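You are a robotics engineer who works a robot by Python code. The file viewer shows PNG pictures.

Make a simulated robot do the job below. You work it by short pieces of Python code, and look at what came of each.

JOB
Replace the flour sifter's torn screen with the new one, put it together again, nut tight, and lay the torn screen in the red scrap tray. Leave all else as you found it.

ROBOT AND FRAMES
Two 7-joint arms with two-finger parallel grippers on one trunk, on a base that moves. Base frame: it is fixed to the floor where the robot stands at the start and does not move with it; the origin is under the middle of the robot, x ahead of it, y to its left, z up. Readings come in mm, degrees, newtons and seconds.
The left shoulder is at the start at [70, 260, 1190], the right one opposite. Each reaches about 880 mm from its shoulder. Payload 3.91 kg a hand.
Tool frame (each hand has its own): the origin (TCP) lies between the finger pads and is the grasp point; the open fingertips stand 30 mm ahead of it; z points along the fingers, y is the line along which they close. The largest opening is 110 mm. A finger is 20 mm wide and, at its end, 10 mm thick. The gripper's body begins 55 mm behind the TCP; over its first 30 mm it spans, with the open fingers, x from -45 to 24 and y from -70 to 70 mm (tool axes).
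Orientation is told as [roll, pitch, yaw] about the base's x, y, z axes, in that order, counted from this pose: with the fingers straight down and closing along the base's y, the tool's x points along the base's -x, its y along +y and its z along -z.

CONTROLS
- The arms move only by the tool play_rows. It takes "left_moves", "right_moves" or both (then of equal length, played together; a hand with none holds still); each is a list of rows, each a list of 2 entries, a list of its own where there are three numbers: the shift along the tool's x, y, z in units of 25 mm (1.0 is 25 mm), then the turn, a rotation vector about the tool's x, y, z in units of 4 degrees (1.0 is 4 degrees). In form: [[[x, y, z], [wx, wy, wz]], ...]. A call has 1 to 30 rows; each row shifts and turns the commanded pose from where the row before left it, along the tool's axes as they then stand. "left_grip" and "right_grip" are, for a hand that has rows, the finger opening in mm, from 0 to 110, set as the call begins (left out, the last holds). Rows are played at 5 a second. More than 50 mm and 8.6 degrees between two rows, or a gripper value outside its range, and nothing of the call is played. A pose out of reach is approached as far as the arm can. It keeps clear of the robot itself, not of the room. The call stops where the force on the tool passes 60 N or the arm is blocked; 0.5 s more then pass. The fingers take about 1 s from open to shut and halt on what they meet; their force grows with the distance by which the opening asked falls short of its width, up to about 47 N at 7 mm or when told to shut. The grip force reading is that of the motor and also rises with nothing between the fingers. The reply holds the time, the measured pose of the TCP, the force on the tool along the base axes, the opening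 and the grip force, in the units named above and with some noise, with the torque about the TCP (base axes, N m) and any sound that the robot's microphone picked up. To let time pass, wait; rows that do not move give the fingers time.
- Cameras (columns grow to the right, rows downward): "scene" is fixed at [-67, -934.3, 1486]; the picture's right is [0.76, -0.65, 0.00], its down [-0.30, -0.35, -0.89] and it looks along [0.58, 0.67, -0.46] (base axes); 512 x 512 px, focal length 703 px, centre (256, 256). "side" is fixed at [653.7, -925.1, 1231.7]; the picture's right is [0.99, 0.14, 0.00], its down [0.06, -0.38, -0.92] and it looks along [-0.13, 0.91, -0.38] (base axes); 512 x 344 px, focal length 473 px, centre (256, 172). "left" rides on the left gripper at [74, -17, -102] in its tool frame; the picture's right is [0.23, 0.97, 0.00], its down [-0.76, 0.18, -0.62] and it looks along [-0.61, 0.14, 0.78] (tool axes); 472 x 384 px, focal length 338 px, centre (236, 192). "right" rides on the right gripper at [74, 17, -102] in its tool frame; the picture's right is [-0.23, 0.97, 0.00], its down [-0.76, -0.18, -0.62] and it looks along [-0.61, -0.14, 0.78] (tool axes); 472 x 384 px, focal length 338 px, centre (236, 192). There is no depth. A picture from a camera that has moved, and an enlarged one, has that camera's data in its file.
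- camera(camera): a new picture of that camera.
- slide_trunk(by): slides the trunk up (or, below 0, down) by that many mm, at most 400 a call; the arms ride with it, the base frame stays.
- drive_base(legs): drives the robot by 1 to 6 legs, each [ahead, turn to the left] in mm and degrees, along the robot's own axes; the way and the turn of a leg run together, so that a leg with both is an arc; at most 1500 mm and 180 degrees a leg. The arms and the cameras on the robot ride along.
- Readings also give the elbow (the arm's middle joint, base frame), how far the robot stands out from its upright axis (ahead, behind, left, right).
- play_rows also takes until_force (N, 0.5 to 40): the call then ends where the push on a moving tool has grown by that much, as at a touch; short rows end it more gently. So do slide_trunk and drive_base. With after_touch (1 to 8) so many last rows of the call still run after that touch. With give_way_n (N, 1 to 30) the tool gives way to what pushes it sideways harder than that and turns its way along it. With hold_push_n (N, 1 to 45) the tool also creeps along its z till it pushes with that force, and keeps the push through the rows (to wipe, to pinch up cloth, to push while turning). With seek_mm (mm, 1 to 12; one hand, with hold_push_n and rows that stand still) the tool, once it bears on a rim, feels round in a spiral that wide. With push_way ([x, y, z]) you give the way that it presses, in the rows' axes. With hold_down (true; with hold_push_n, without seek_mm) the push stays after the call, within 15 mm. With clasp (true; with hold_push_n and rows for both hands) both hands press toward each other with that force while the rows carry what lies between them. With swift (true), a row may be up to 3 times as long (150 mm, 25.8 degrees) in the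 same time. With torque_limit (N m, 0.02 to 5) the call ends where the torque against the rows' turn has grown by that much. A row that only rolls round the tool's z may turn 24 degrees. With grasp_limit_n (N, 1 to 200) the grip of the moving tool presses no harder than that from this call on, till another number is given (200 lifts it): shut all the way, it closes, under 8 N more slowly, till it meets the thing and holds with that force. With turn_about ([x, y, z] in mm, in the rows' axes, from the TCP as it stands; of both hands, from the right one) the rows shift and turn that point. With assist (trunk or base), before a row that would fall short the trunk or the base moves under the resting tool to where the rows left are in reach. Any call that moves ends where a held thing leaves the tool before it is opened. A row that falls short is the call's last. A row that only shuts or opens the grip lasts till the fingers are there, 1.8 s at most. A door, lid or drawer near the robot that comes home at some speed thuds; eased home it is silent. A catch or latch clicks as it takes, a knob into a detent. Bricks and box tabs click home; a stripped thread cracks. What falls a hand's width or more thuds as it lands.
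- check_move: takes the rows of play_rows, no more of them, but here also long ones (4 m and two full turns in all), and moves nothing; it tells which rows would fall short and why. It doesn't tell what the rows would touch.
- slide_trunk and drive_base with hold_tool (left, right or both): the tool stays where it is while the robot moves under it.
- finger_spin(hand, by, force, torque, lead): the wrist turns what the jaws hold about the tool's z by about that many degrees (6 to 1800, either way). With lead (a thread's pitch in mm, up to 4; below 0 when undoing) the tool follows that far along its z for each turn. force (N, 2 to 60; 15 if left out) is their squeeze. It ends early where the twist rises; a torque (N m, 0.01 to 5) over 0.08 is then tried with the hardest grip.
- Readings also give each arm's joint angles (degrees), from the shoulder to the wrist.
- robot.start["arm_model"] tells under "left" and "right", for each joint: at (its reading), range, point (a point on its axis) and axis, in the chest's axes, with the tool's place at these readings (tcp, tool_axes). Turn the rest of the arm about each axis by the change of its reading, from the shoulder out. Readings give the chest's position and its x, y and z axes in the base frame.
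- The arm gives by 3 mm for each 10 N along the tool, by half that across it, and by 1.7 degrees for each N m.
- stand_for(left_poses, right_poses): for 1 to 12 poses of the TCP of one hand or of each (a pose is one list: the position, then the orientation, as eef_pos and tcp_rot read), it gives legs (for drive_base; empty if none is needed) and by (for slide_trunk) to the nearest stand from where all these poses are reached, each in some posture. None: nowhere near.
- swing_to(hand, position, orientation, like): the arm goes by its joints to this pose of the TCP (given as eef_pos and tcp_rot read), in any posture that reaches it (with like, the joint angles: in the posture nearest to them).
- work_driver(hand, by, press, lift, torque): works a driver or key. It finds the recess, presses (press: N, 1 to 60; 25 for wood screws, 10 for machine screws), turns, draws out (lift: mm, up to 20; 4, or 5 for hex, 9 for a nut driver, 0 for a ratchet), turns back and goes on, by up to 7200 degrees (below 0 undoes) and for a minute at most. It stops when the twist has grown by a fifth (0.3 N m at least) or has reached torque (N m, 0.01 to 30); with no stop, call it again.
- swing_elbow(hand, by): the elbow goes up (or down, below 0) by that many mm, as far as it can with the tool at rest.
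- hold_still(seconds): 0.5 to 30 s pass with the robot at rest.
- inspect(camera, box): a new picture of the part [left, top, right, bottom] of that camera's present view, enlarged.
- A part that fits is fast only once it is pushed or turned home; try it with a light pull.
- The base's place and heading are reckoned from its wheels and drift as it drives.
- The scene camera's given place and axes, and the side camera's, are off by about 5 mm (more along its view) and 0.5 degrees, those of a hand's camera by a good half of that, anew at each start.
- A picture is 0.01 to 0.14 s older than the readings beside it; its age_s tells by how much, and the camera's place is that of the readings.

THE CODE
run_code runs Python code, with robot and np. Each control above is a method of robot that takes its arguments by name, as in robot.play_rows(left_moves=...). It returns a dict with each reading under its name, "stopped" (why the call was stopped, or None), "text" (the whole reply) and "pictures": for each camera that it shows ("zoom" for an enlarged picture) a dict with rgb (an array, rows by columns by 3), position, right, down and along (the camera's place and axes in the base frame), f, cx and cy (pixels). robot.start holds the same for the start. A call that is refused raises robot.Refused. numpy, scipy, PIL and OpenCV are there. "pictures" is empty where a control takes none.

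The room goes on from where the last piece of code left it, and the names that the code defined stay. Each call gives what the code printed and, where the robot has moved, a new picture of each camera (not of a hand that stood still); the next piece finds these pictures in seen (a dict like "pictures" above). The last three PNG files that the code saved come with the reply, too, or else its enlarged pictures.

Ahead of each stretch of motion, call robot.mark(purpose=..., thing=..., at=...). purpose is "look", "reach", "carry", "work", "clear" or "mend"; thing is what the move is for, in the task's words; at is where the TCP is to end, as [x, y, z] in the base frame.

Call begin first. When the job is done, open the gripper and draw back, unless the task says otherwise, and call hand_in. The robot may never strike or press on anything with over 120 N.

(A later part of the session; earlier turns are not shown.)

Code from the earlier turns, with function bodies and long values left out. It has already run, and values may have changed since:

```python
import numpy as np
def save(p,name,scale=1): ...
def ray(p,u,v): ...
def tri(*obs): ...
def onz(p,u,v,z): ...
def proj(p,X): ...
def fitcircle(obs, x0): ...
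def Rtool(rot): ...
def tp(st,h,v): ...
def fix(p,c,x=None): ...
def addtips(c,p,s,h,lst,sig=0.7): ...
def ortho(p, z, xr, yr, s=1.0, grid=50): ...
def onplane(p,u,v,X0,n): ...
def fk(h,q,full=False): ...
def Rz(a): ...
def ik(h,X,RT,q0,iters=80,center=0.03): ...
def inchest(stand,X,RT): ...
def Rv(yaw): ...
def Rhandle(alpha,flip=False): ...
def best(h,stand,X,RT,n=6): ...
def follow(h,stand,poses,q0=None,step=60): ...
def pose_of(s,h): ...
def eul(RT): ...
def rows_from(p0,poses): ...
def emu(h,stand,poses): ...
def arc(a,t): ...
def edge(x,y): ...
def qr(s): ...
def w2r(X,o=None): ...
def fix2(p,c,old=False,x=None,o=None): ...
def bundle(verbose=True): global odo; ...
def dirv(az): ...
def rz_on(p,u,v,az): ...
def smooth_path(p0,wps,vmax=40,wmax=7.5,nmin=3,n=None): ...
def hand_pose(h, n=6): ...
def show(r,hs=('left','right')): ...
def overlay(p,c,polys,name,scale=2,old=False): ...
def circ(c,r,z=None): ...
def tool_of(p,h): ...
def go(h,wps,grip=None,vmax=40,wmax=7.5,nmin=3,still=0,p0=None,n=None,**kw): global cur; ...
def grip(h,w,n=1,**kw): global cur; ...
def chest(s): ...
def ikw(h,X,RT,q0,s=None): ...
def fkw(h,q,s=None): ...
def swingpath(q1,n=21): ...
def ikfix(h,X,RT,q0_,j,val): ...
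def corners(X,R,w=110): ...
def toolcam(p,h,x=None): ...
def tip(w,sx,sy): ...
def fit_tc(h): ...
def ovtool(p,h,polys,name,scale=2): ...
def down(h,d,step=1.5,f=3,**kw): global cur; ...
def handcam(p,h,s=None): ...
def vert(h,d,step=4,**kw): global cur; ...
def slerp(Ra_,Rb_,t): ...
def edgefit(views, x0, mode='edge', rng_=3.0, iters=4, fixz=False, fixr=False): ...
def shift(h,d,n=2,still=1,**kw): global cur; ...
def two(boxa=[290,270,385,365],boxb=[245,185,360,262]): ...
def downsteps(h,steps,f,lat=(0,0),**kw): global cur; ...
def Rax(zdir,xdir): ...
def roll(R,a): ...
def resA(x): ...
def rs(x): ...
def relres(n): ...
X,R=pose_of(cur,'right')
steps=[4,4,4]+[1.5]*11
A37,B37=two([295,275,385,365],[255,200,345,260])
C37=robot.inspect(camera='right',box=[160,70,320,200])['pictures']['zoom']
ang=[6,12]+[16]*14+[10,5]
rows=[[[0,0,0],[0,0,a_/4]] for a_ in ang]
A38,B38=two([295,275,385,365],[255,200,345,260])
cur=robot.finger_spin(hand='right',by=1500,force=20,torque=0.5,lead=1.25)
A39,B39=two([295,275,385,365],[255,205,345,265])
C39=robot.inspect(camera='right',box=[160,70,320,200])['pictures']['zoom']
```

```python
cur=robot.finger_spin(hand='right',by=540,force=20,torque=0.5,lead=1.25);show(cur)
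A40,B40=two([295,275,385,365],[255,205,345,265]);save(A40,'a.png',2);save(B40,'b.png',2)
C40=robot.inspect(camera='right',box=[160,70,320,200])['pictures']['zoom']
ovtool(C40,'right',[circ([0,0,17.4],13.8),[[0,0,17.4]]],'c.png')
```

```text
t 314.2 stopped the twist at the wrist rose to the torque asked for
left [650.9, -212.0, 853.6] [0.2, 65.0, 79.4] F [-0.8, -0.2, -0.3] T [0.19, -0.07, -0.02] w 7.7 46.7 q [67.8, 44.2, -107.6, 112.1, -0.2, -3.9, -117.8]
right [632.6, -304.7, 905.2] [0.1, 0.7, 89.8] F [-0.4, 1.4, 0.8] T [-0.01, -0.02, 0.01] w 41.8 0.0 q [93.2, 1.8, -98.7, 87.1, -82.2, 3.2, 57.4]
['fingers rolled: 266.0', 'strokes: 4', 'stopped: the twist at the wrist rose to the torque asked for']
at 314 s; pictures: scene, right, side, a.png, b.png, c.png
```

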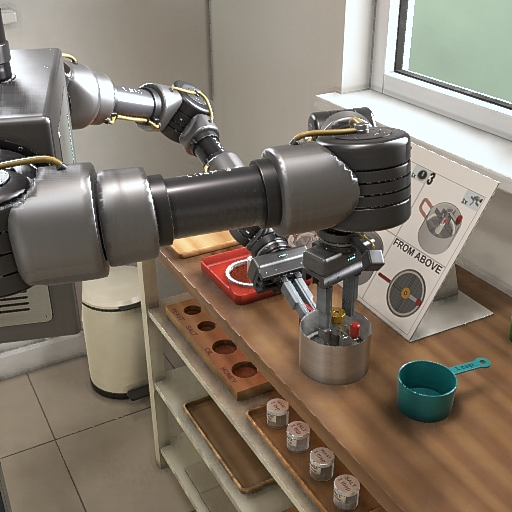

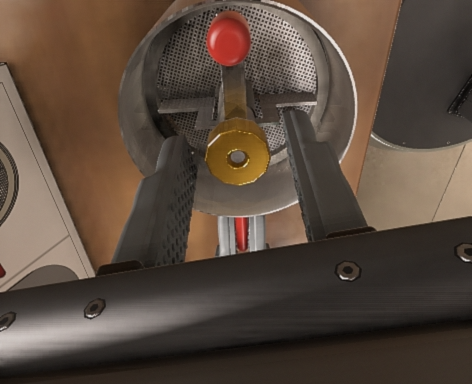

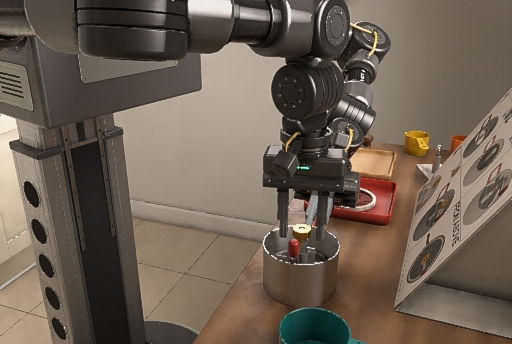

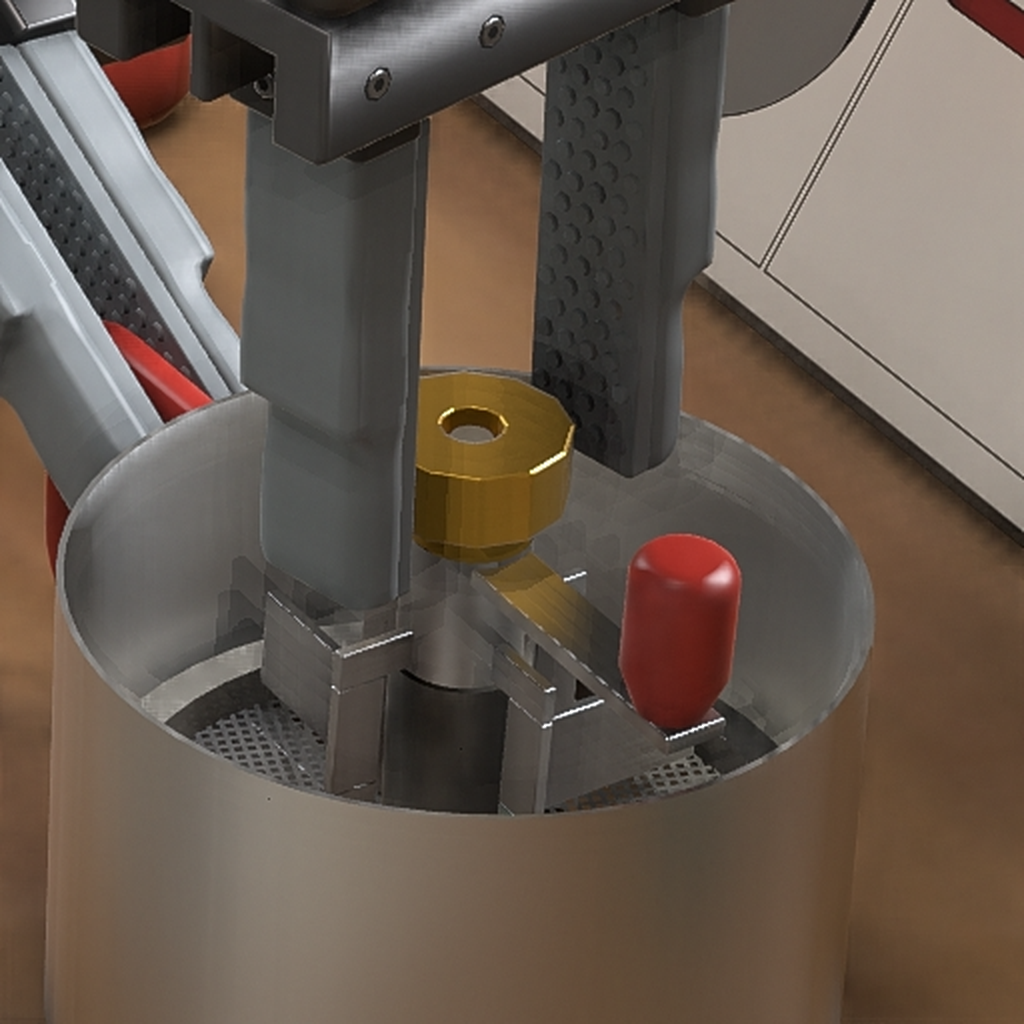

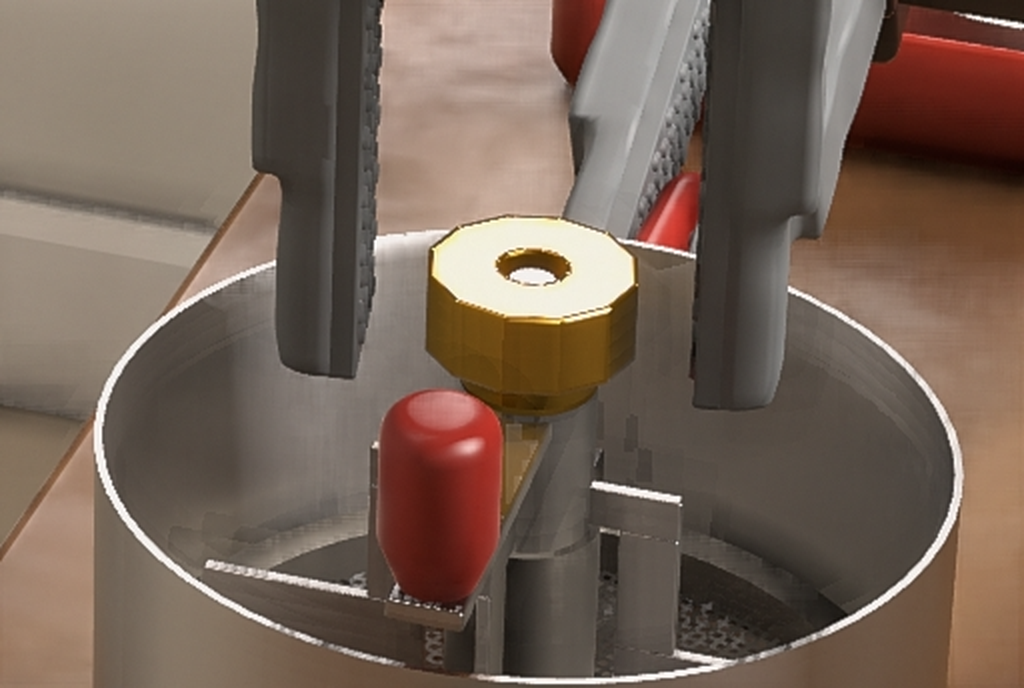

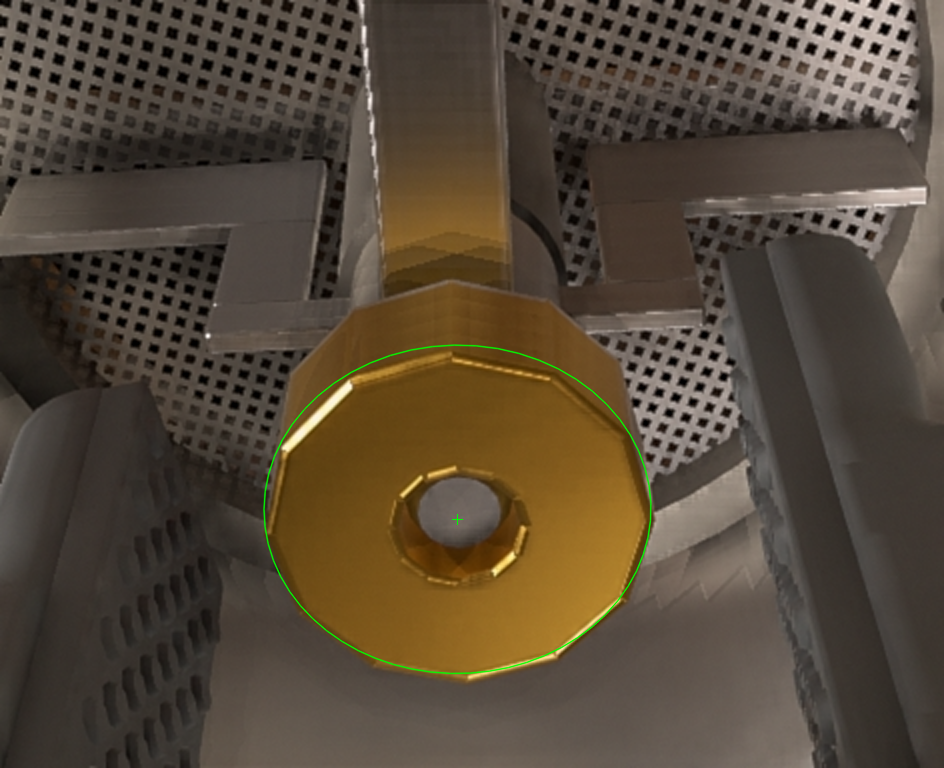

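```python
XL,RL_=pose_of(cur,'left');XR,RR_=pose_of(cur,'right')
robot.mark(purpose='clear',thing='flour sifter',at=[575,-375,1030])
rl,pl=smooth_path((XL,RL_),[(XL-45*RL_[:,2]+[0,0,15],RL_),(XL+[0,105,130],RL_)],vmax=28)
rr,pr=smooth_path((XR,RR_),[(XR+[0,0,50],RR_),([575,-375,1030],RR_)],n=len(rl))
t=robot.check_move(left_moves=rl,right_moves=rr)['text'];print(t,len(rl),len(rr))
if t.startswith('every') and len(rl)==len(rr):
    grip('left',44)
    cur=robot.play_rows(left_moves=rl,right_moves=rr,left_grip=70,right_grip=42);show(cur)
A41=robot.inspect(camera='scene',box=[285,290,390,395])['pictures']['zoom'];save(A41,'a.png',2)
B41=robot.inspect(camera='side',box=[230,130,440,330])['pictures']['zoom'];save(B41,'b.png',2)
```

```text
every row is in reach 9 9
t 315.1 stopped None
left [651.1, -212.0, 853.5] [0.2, 65.0, 79.4] F [-0.1, -0.5, 0.5] T [0.0, -0.07, 0.01] w 43.3 0.0 q [67.8, 44.2, -107.6, 112.1, -0.2, -3.9, -117.7]
["left joints allow a turn about the tool's z of: [60.0, -300.0]"]
t 317.3 stopped None
left [651.1, -105.0, 985.3] [0.2, 65.0, 79.4] F [1.0, -0.2, 0.0] T [0.0, -0.03, -0.01] w 69.7 0.0 q [83.5, 66.4, -104.7, 132.7, -12.5, 0.6, -107.6]
right [574.1, -376.3, 1031.5] [0.1, 0.6, 89.8] F [-0.7, -0.7, 0.9] T [0.0, 0.0, 0.0] w 41.8 0.1 q [119.2, 14.2, -111.9, 107.4, -68.6, 22.5, 63.9]
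["left joints allow a turn about the tool's z of: [60.0, -280.0]", "right joints allow a turn about the tool's z of: [110.0, -240.0]"]
at 317 s; pictures: scene, right, left, side, a.png, b.png
```

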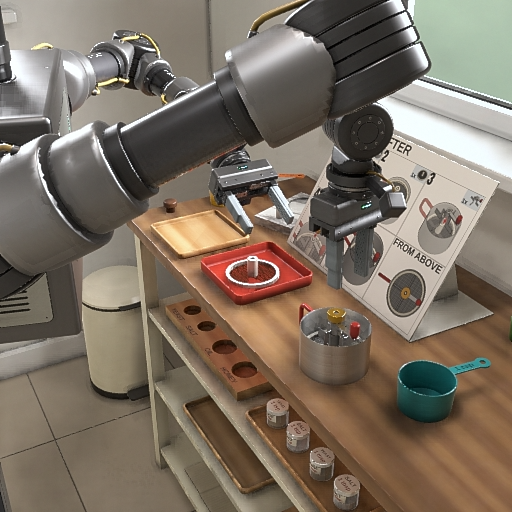

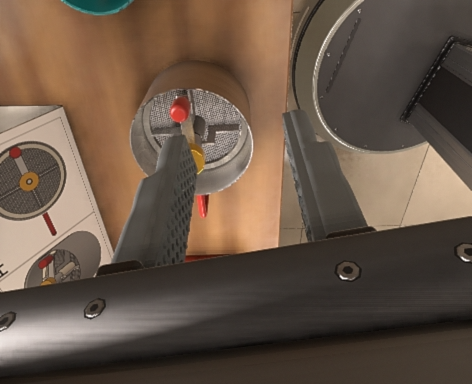

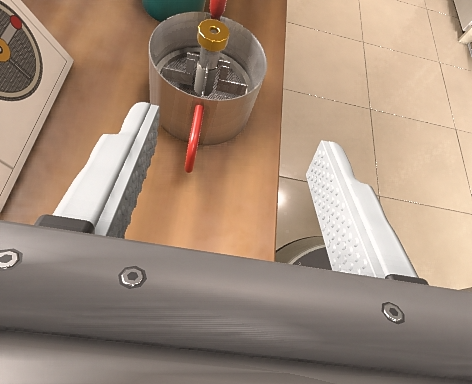

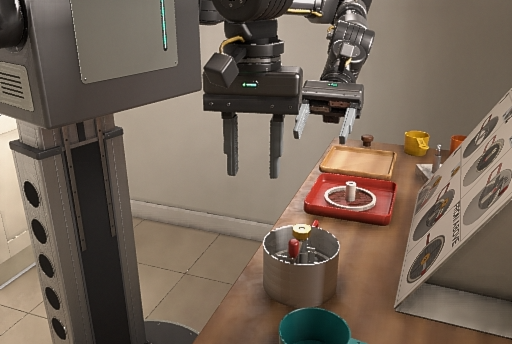

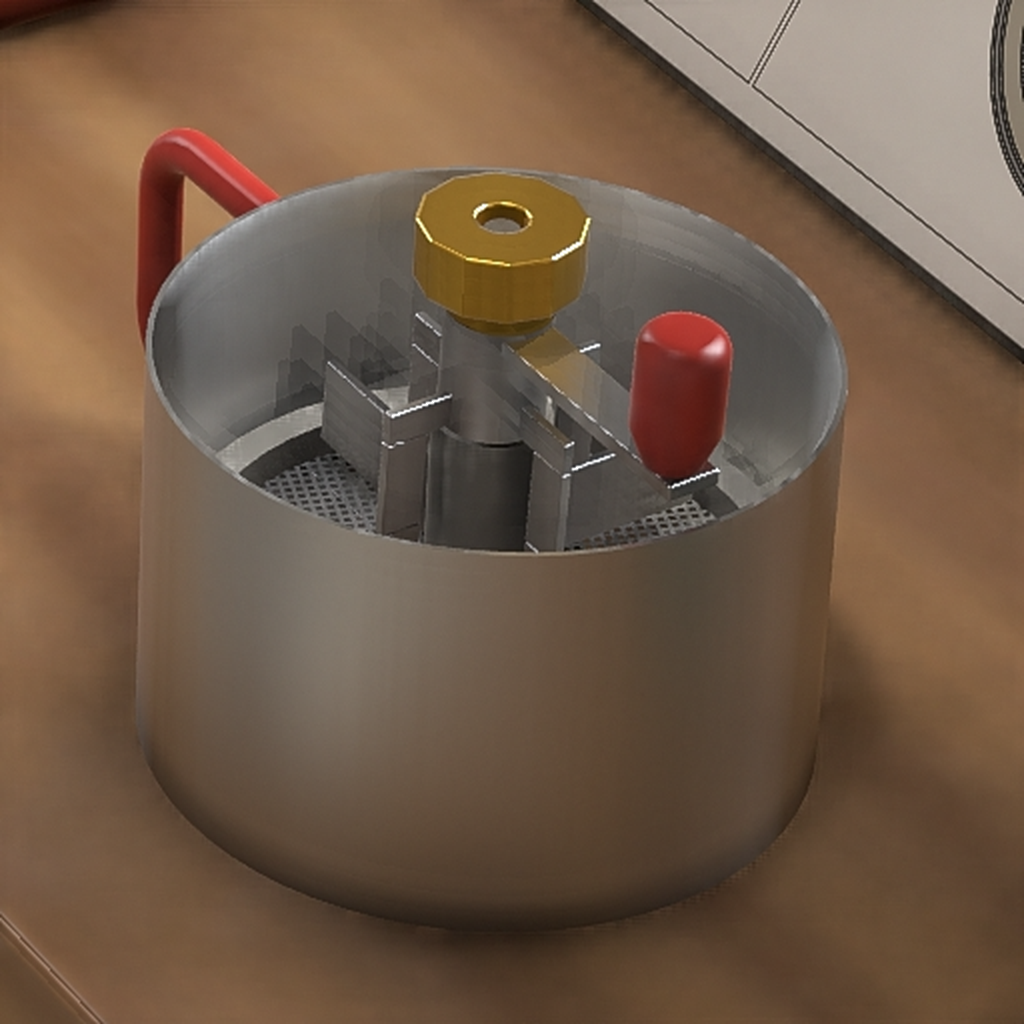

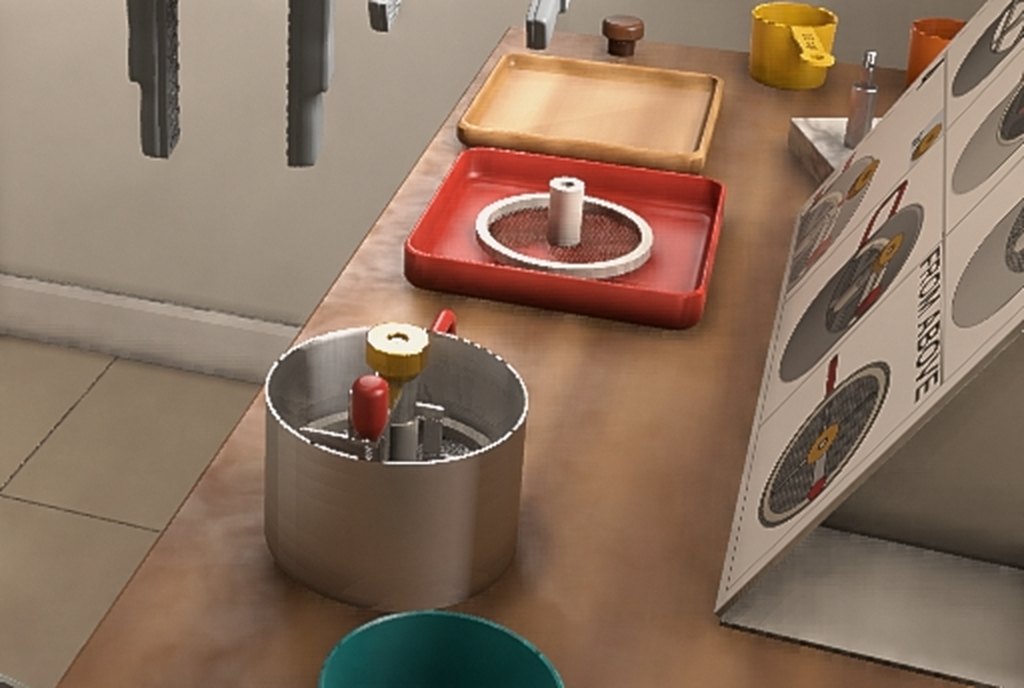

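Request:
hand_in()

```text
Handed in.
```

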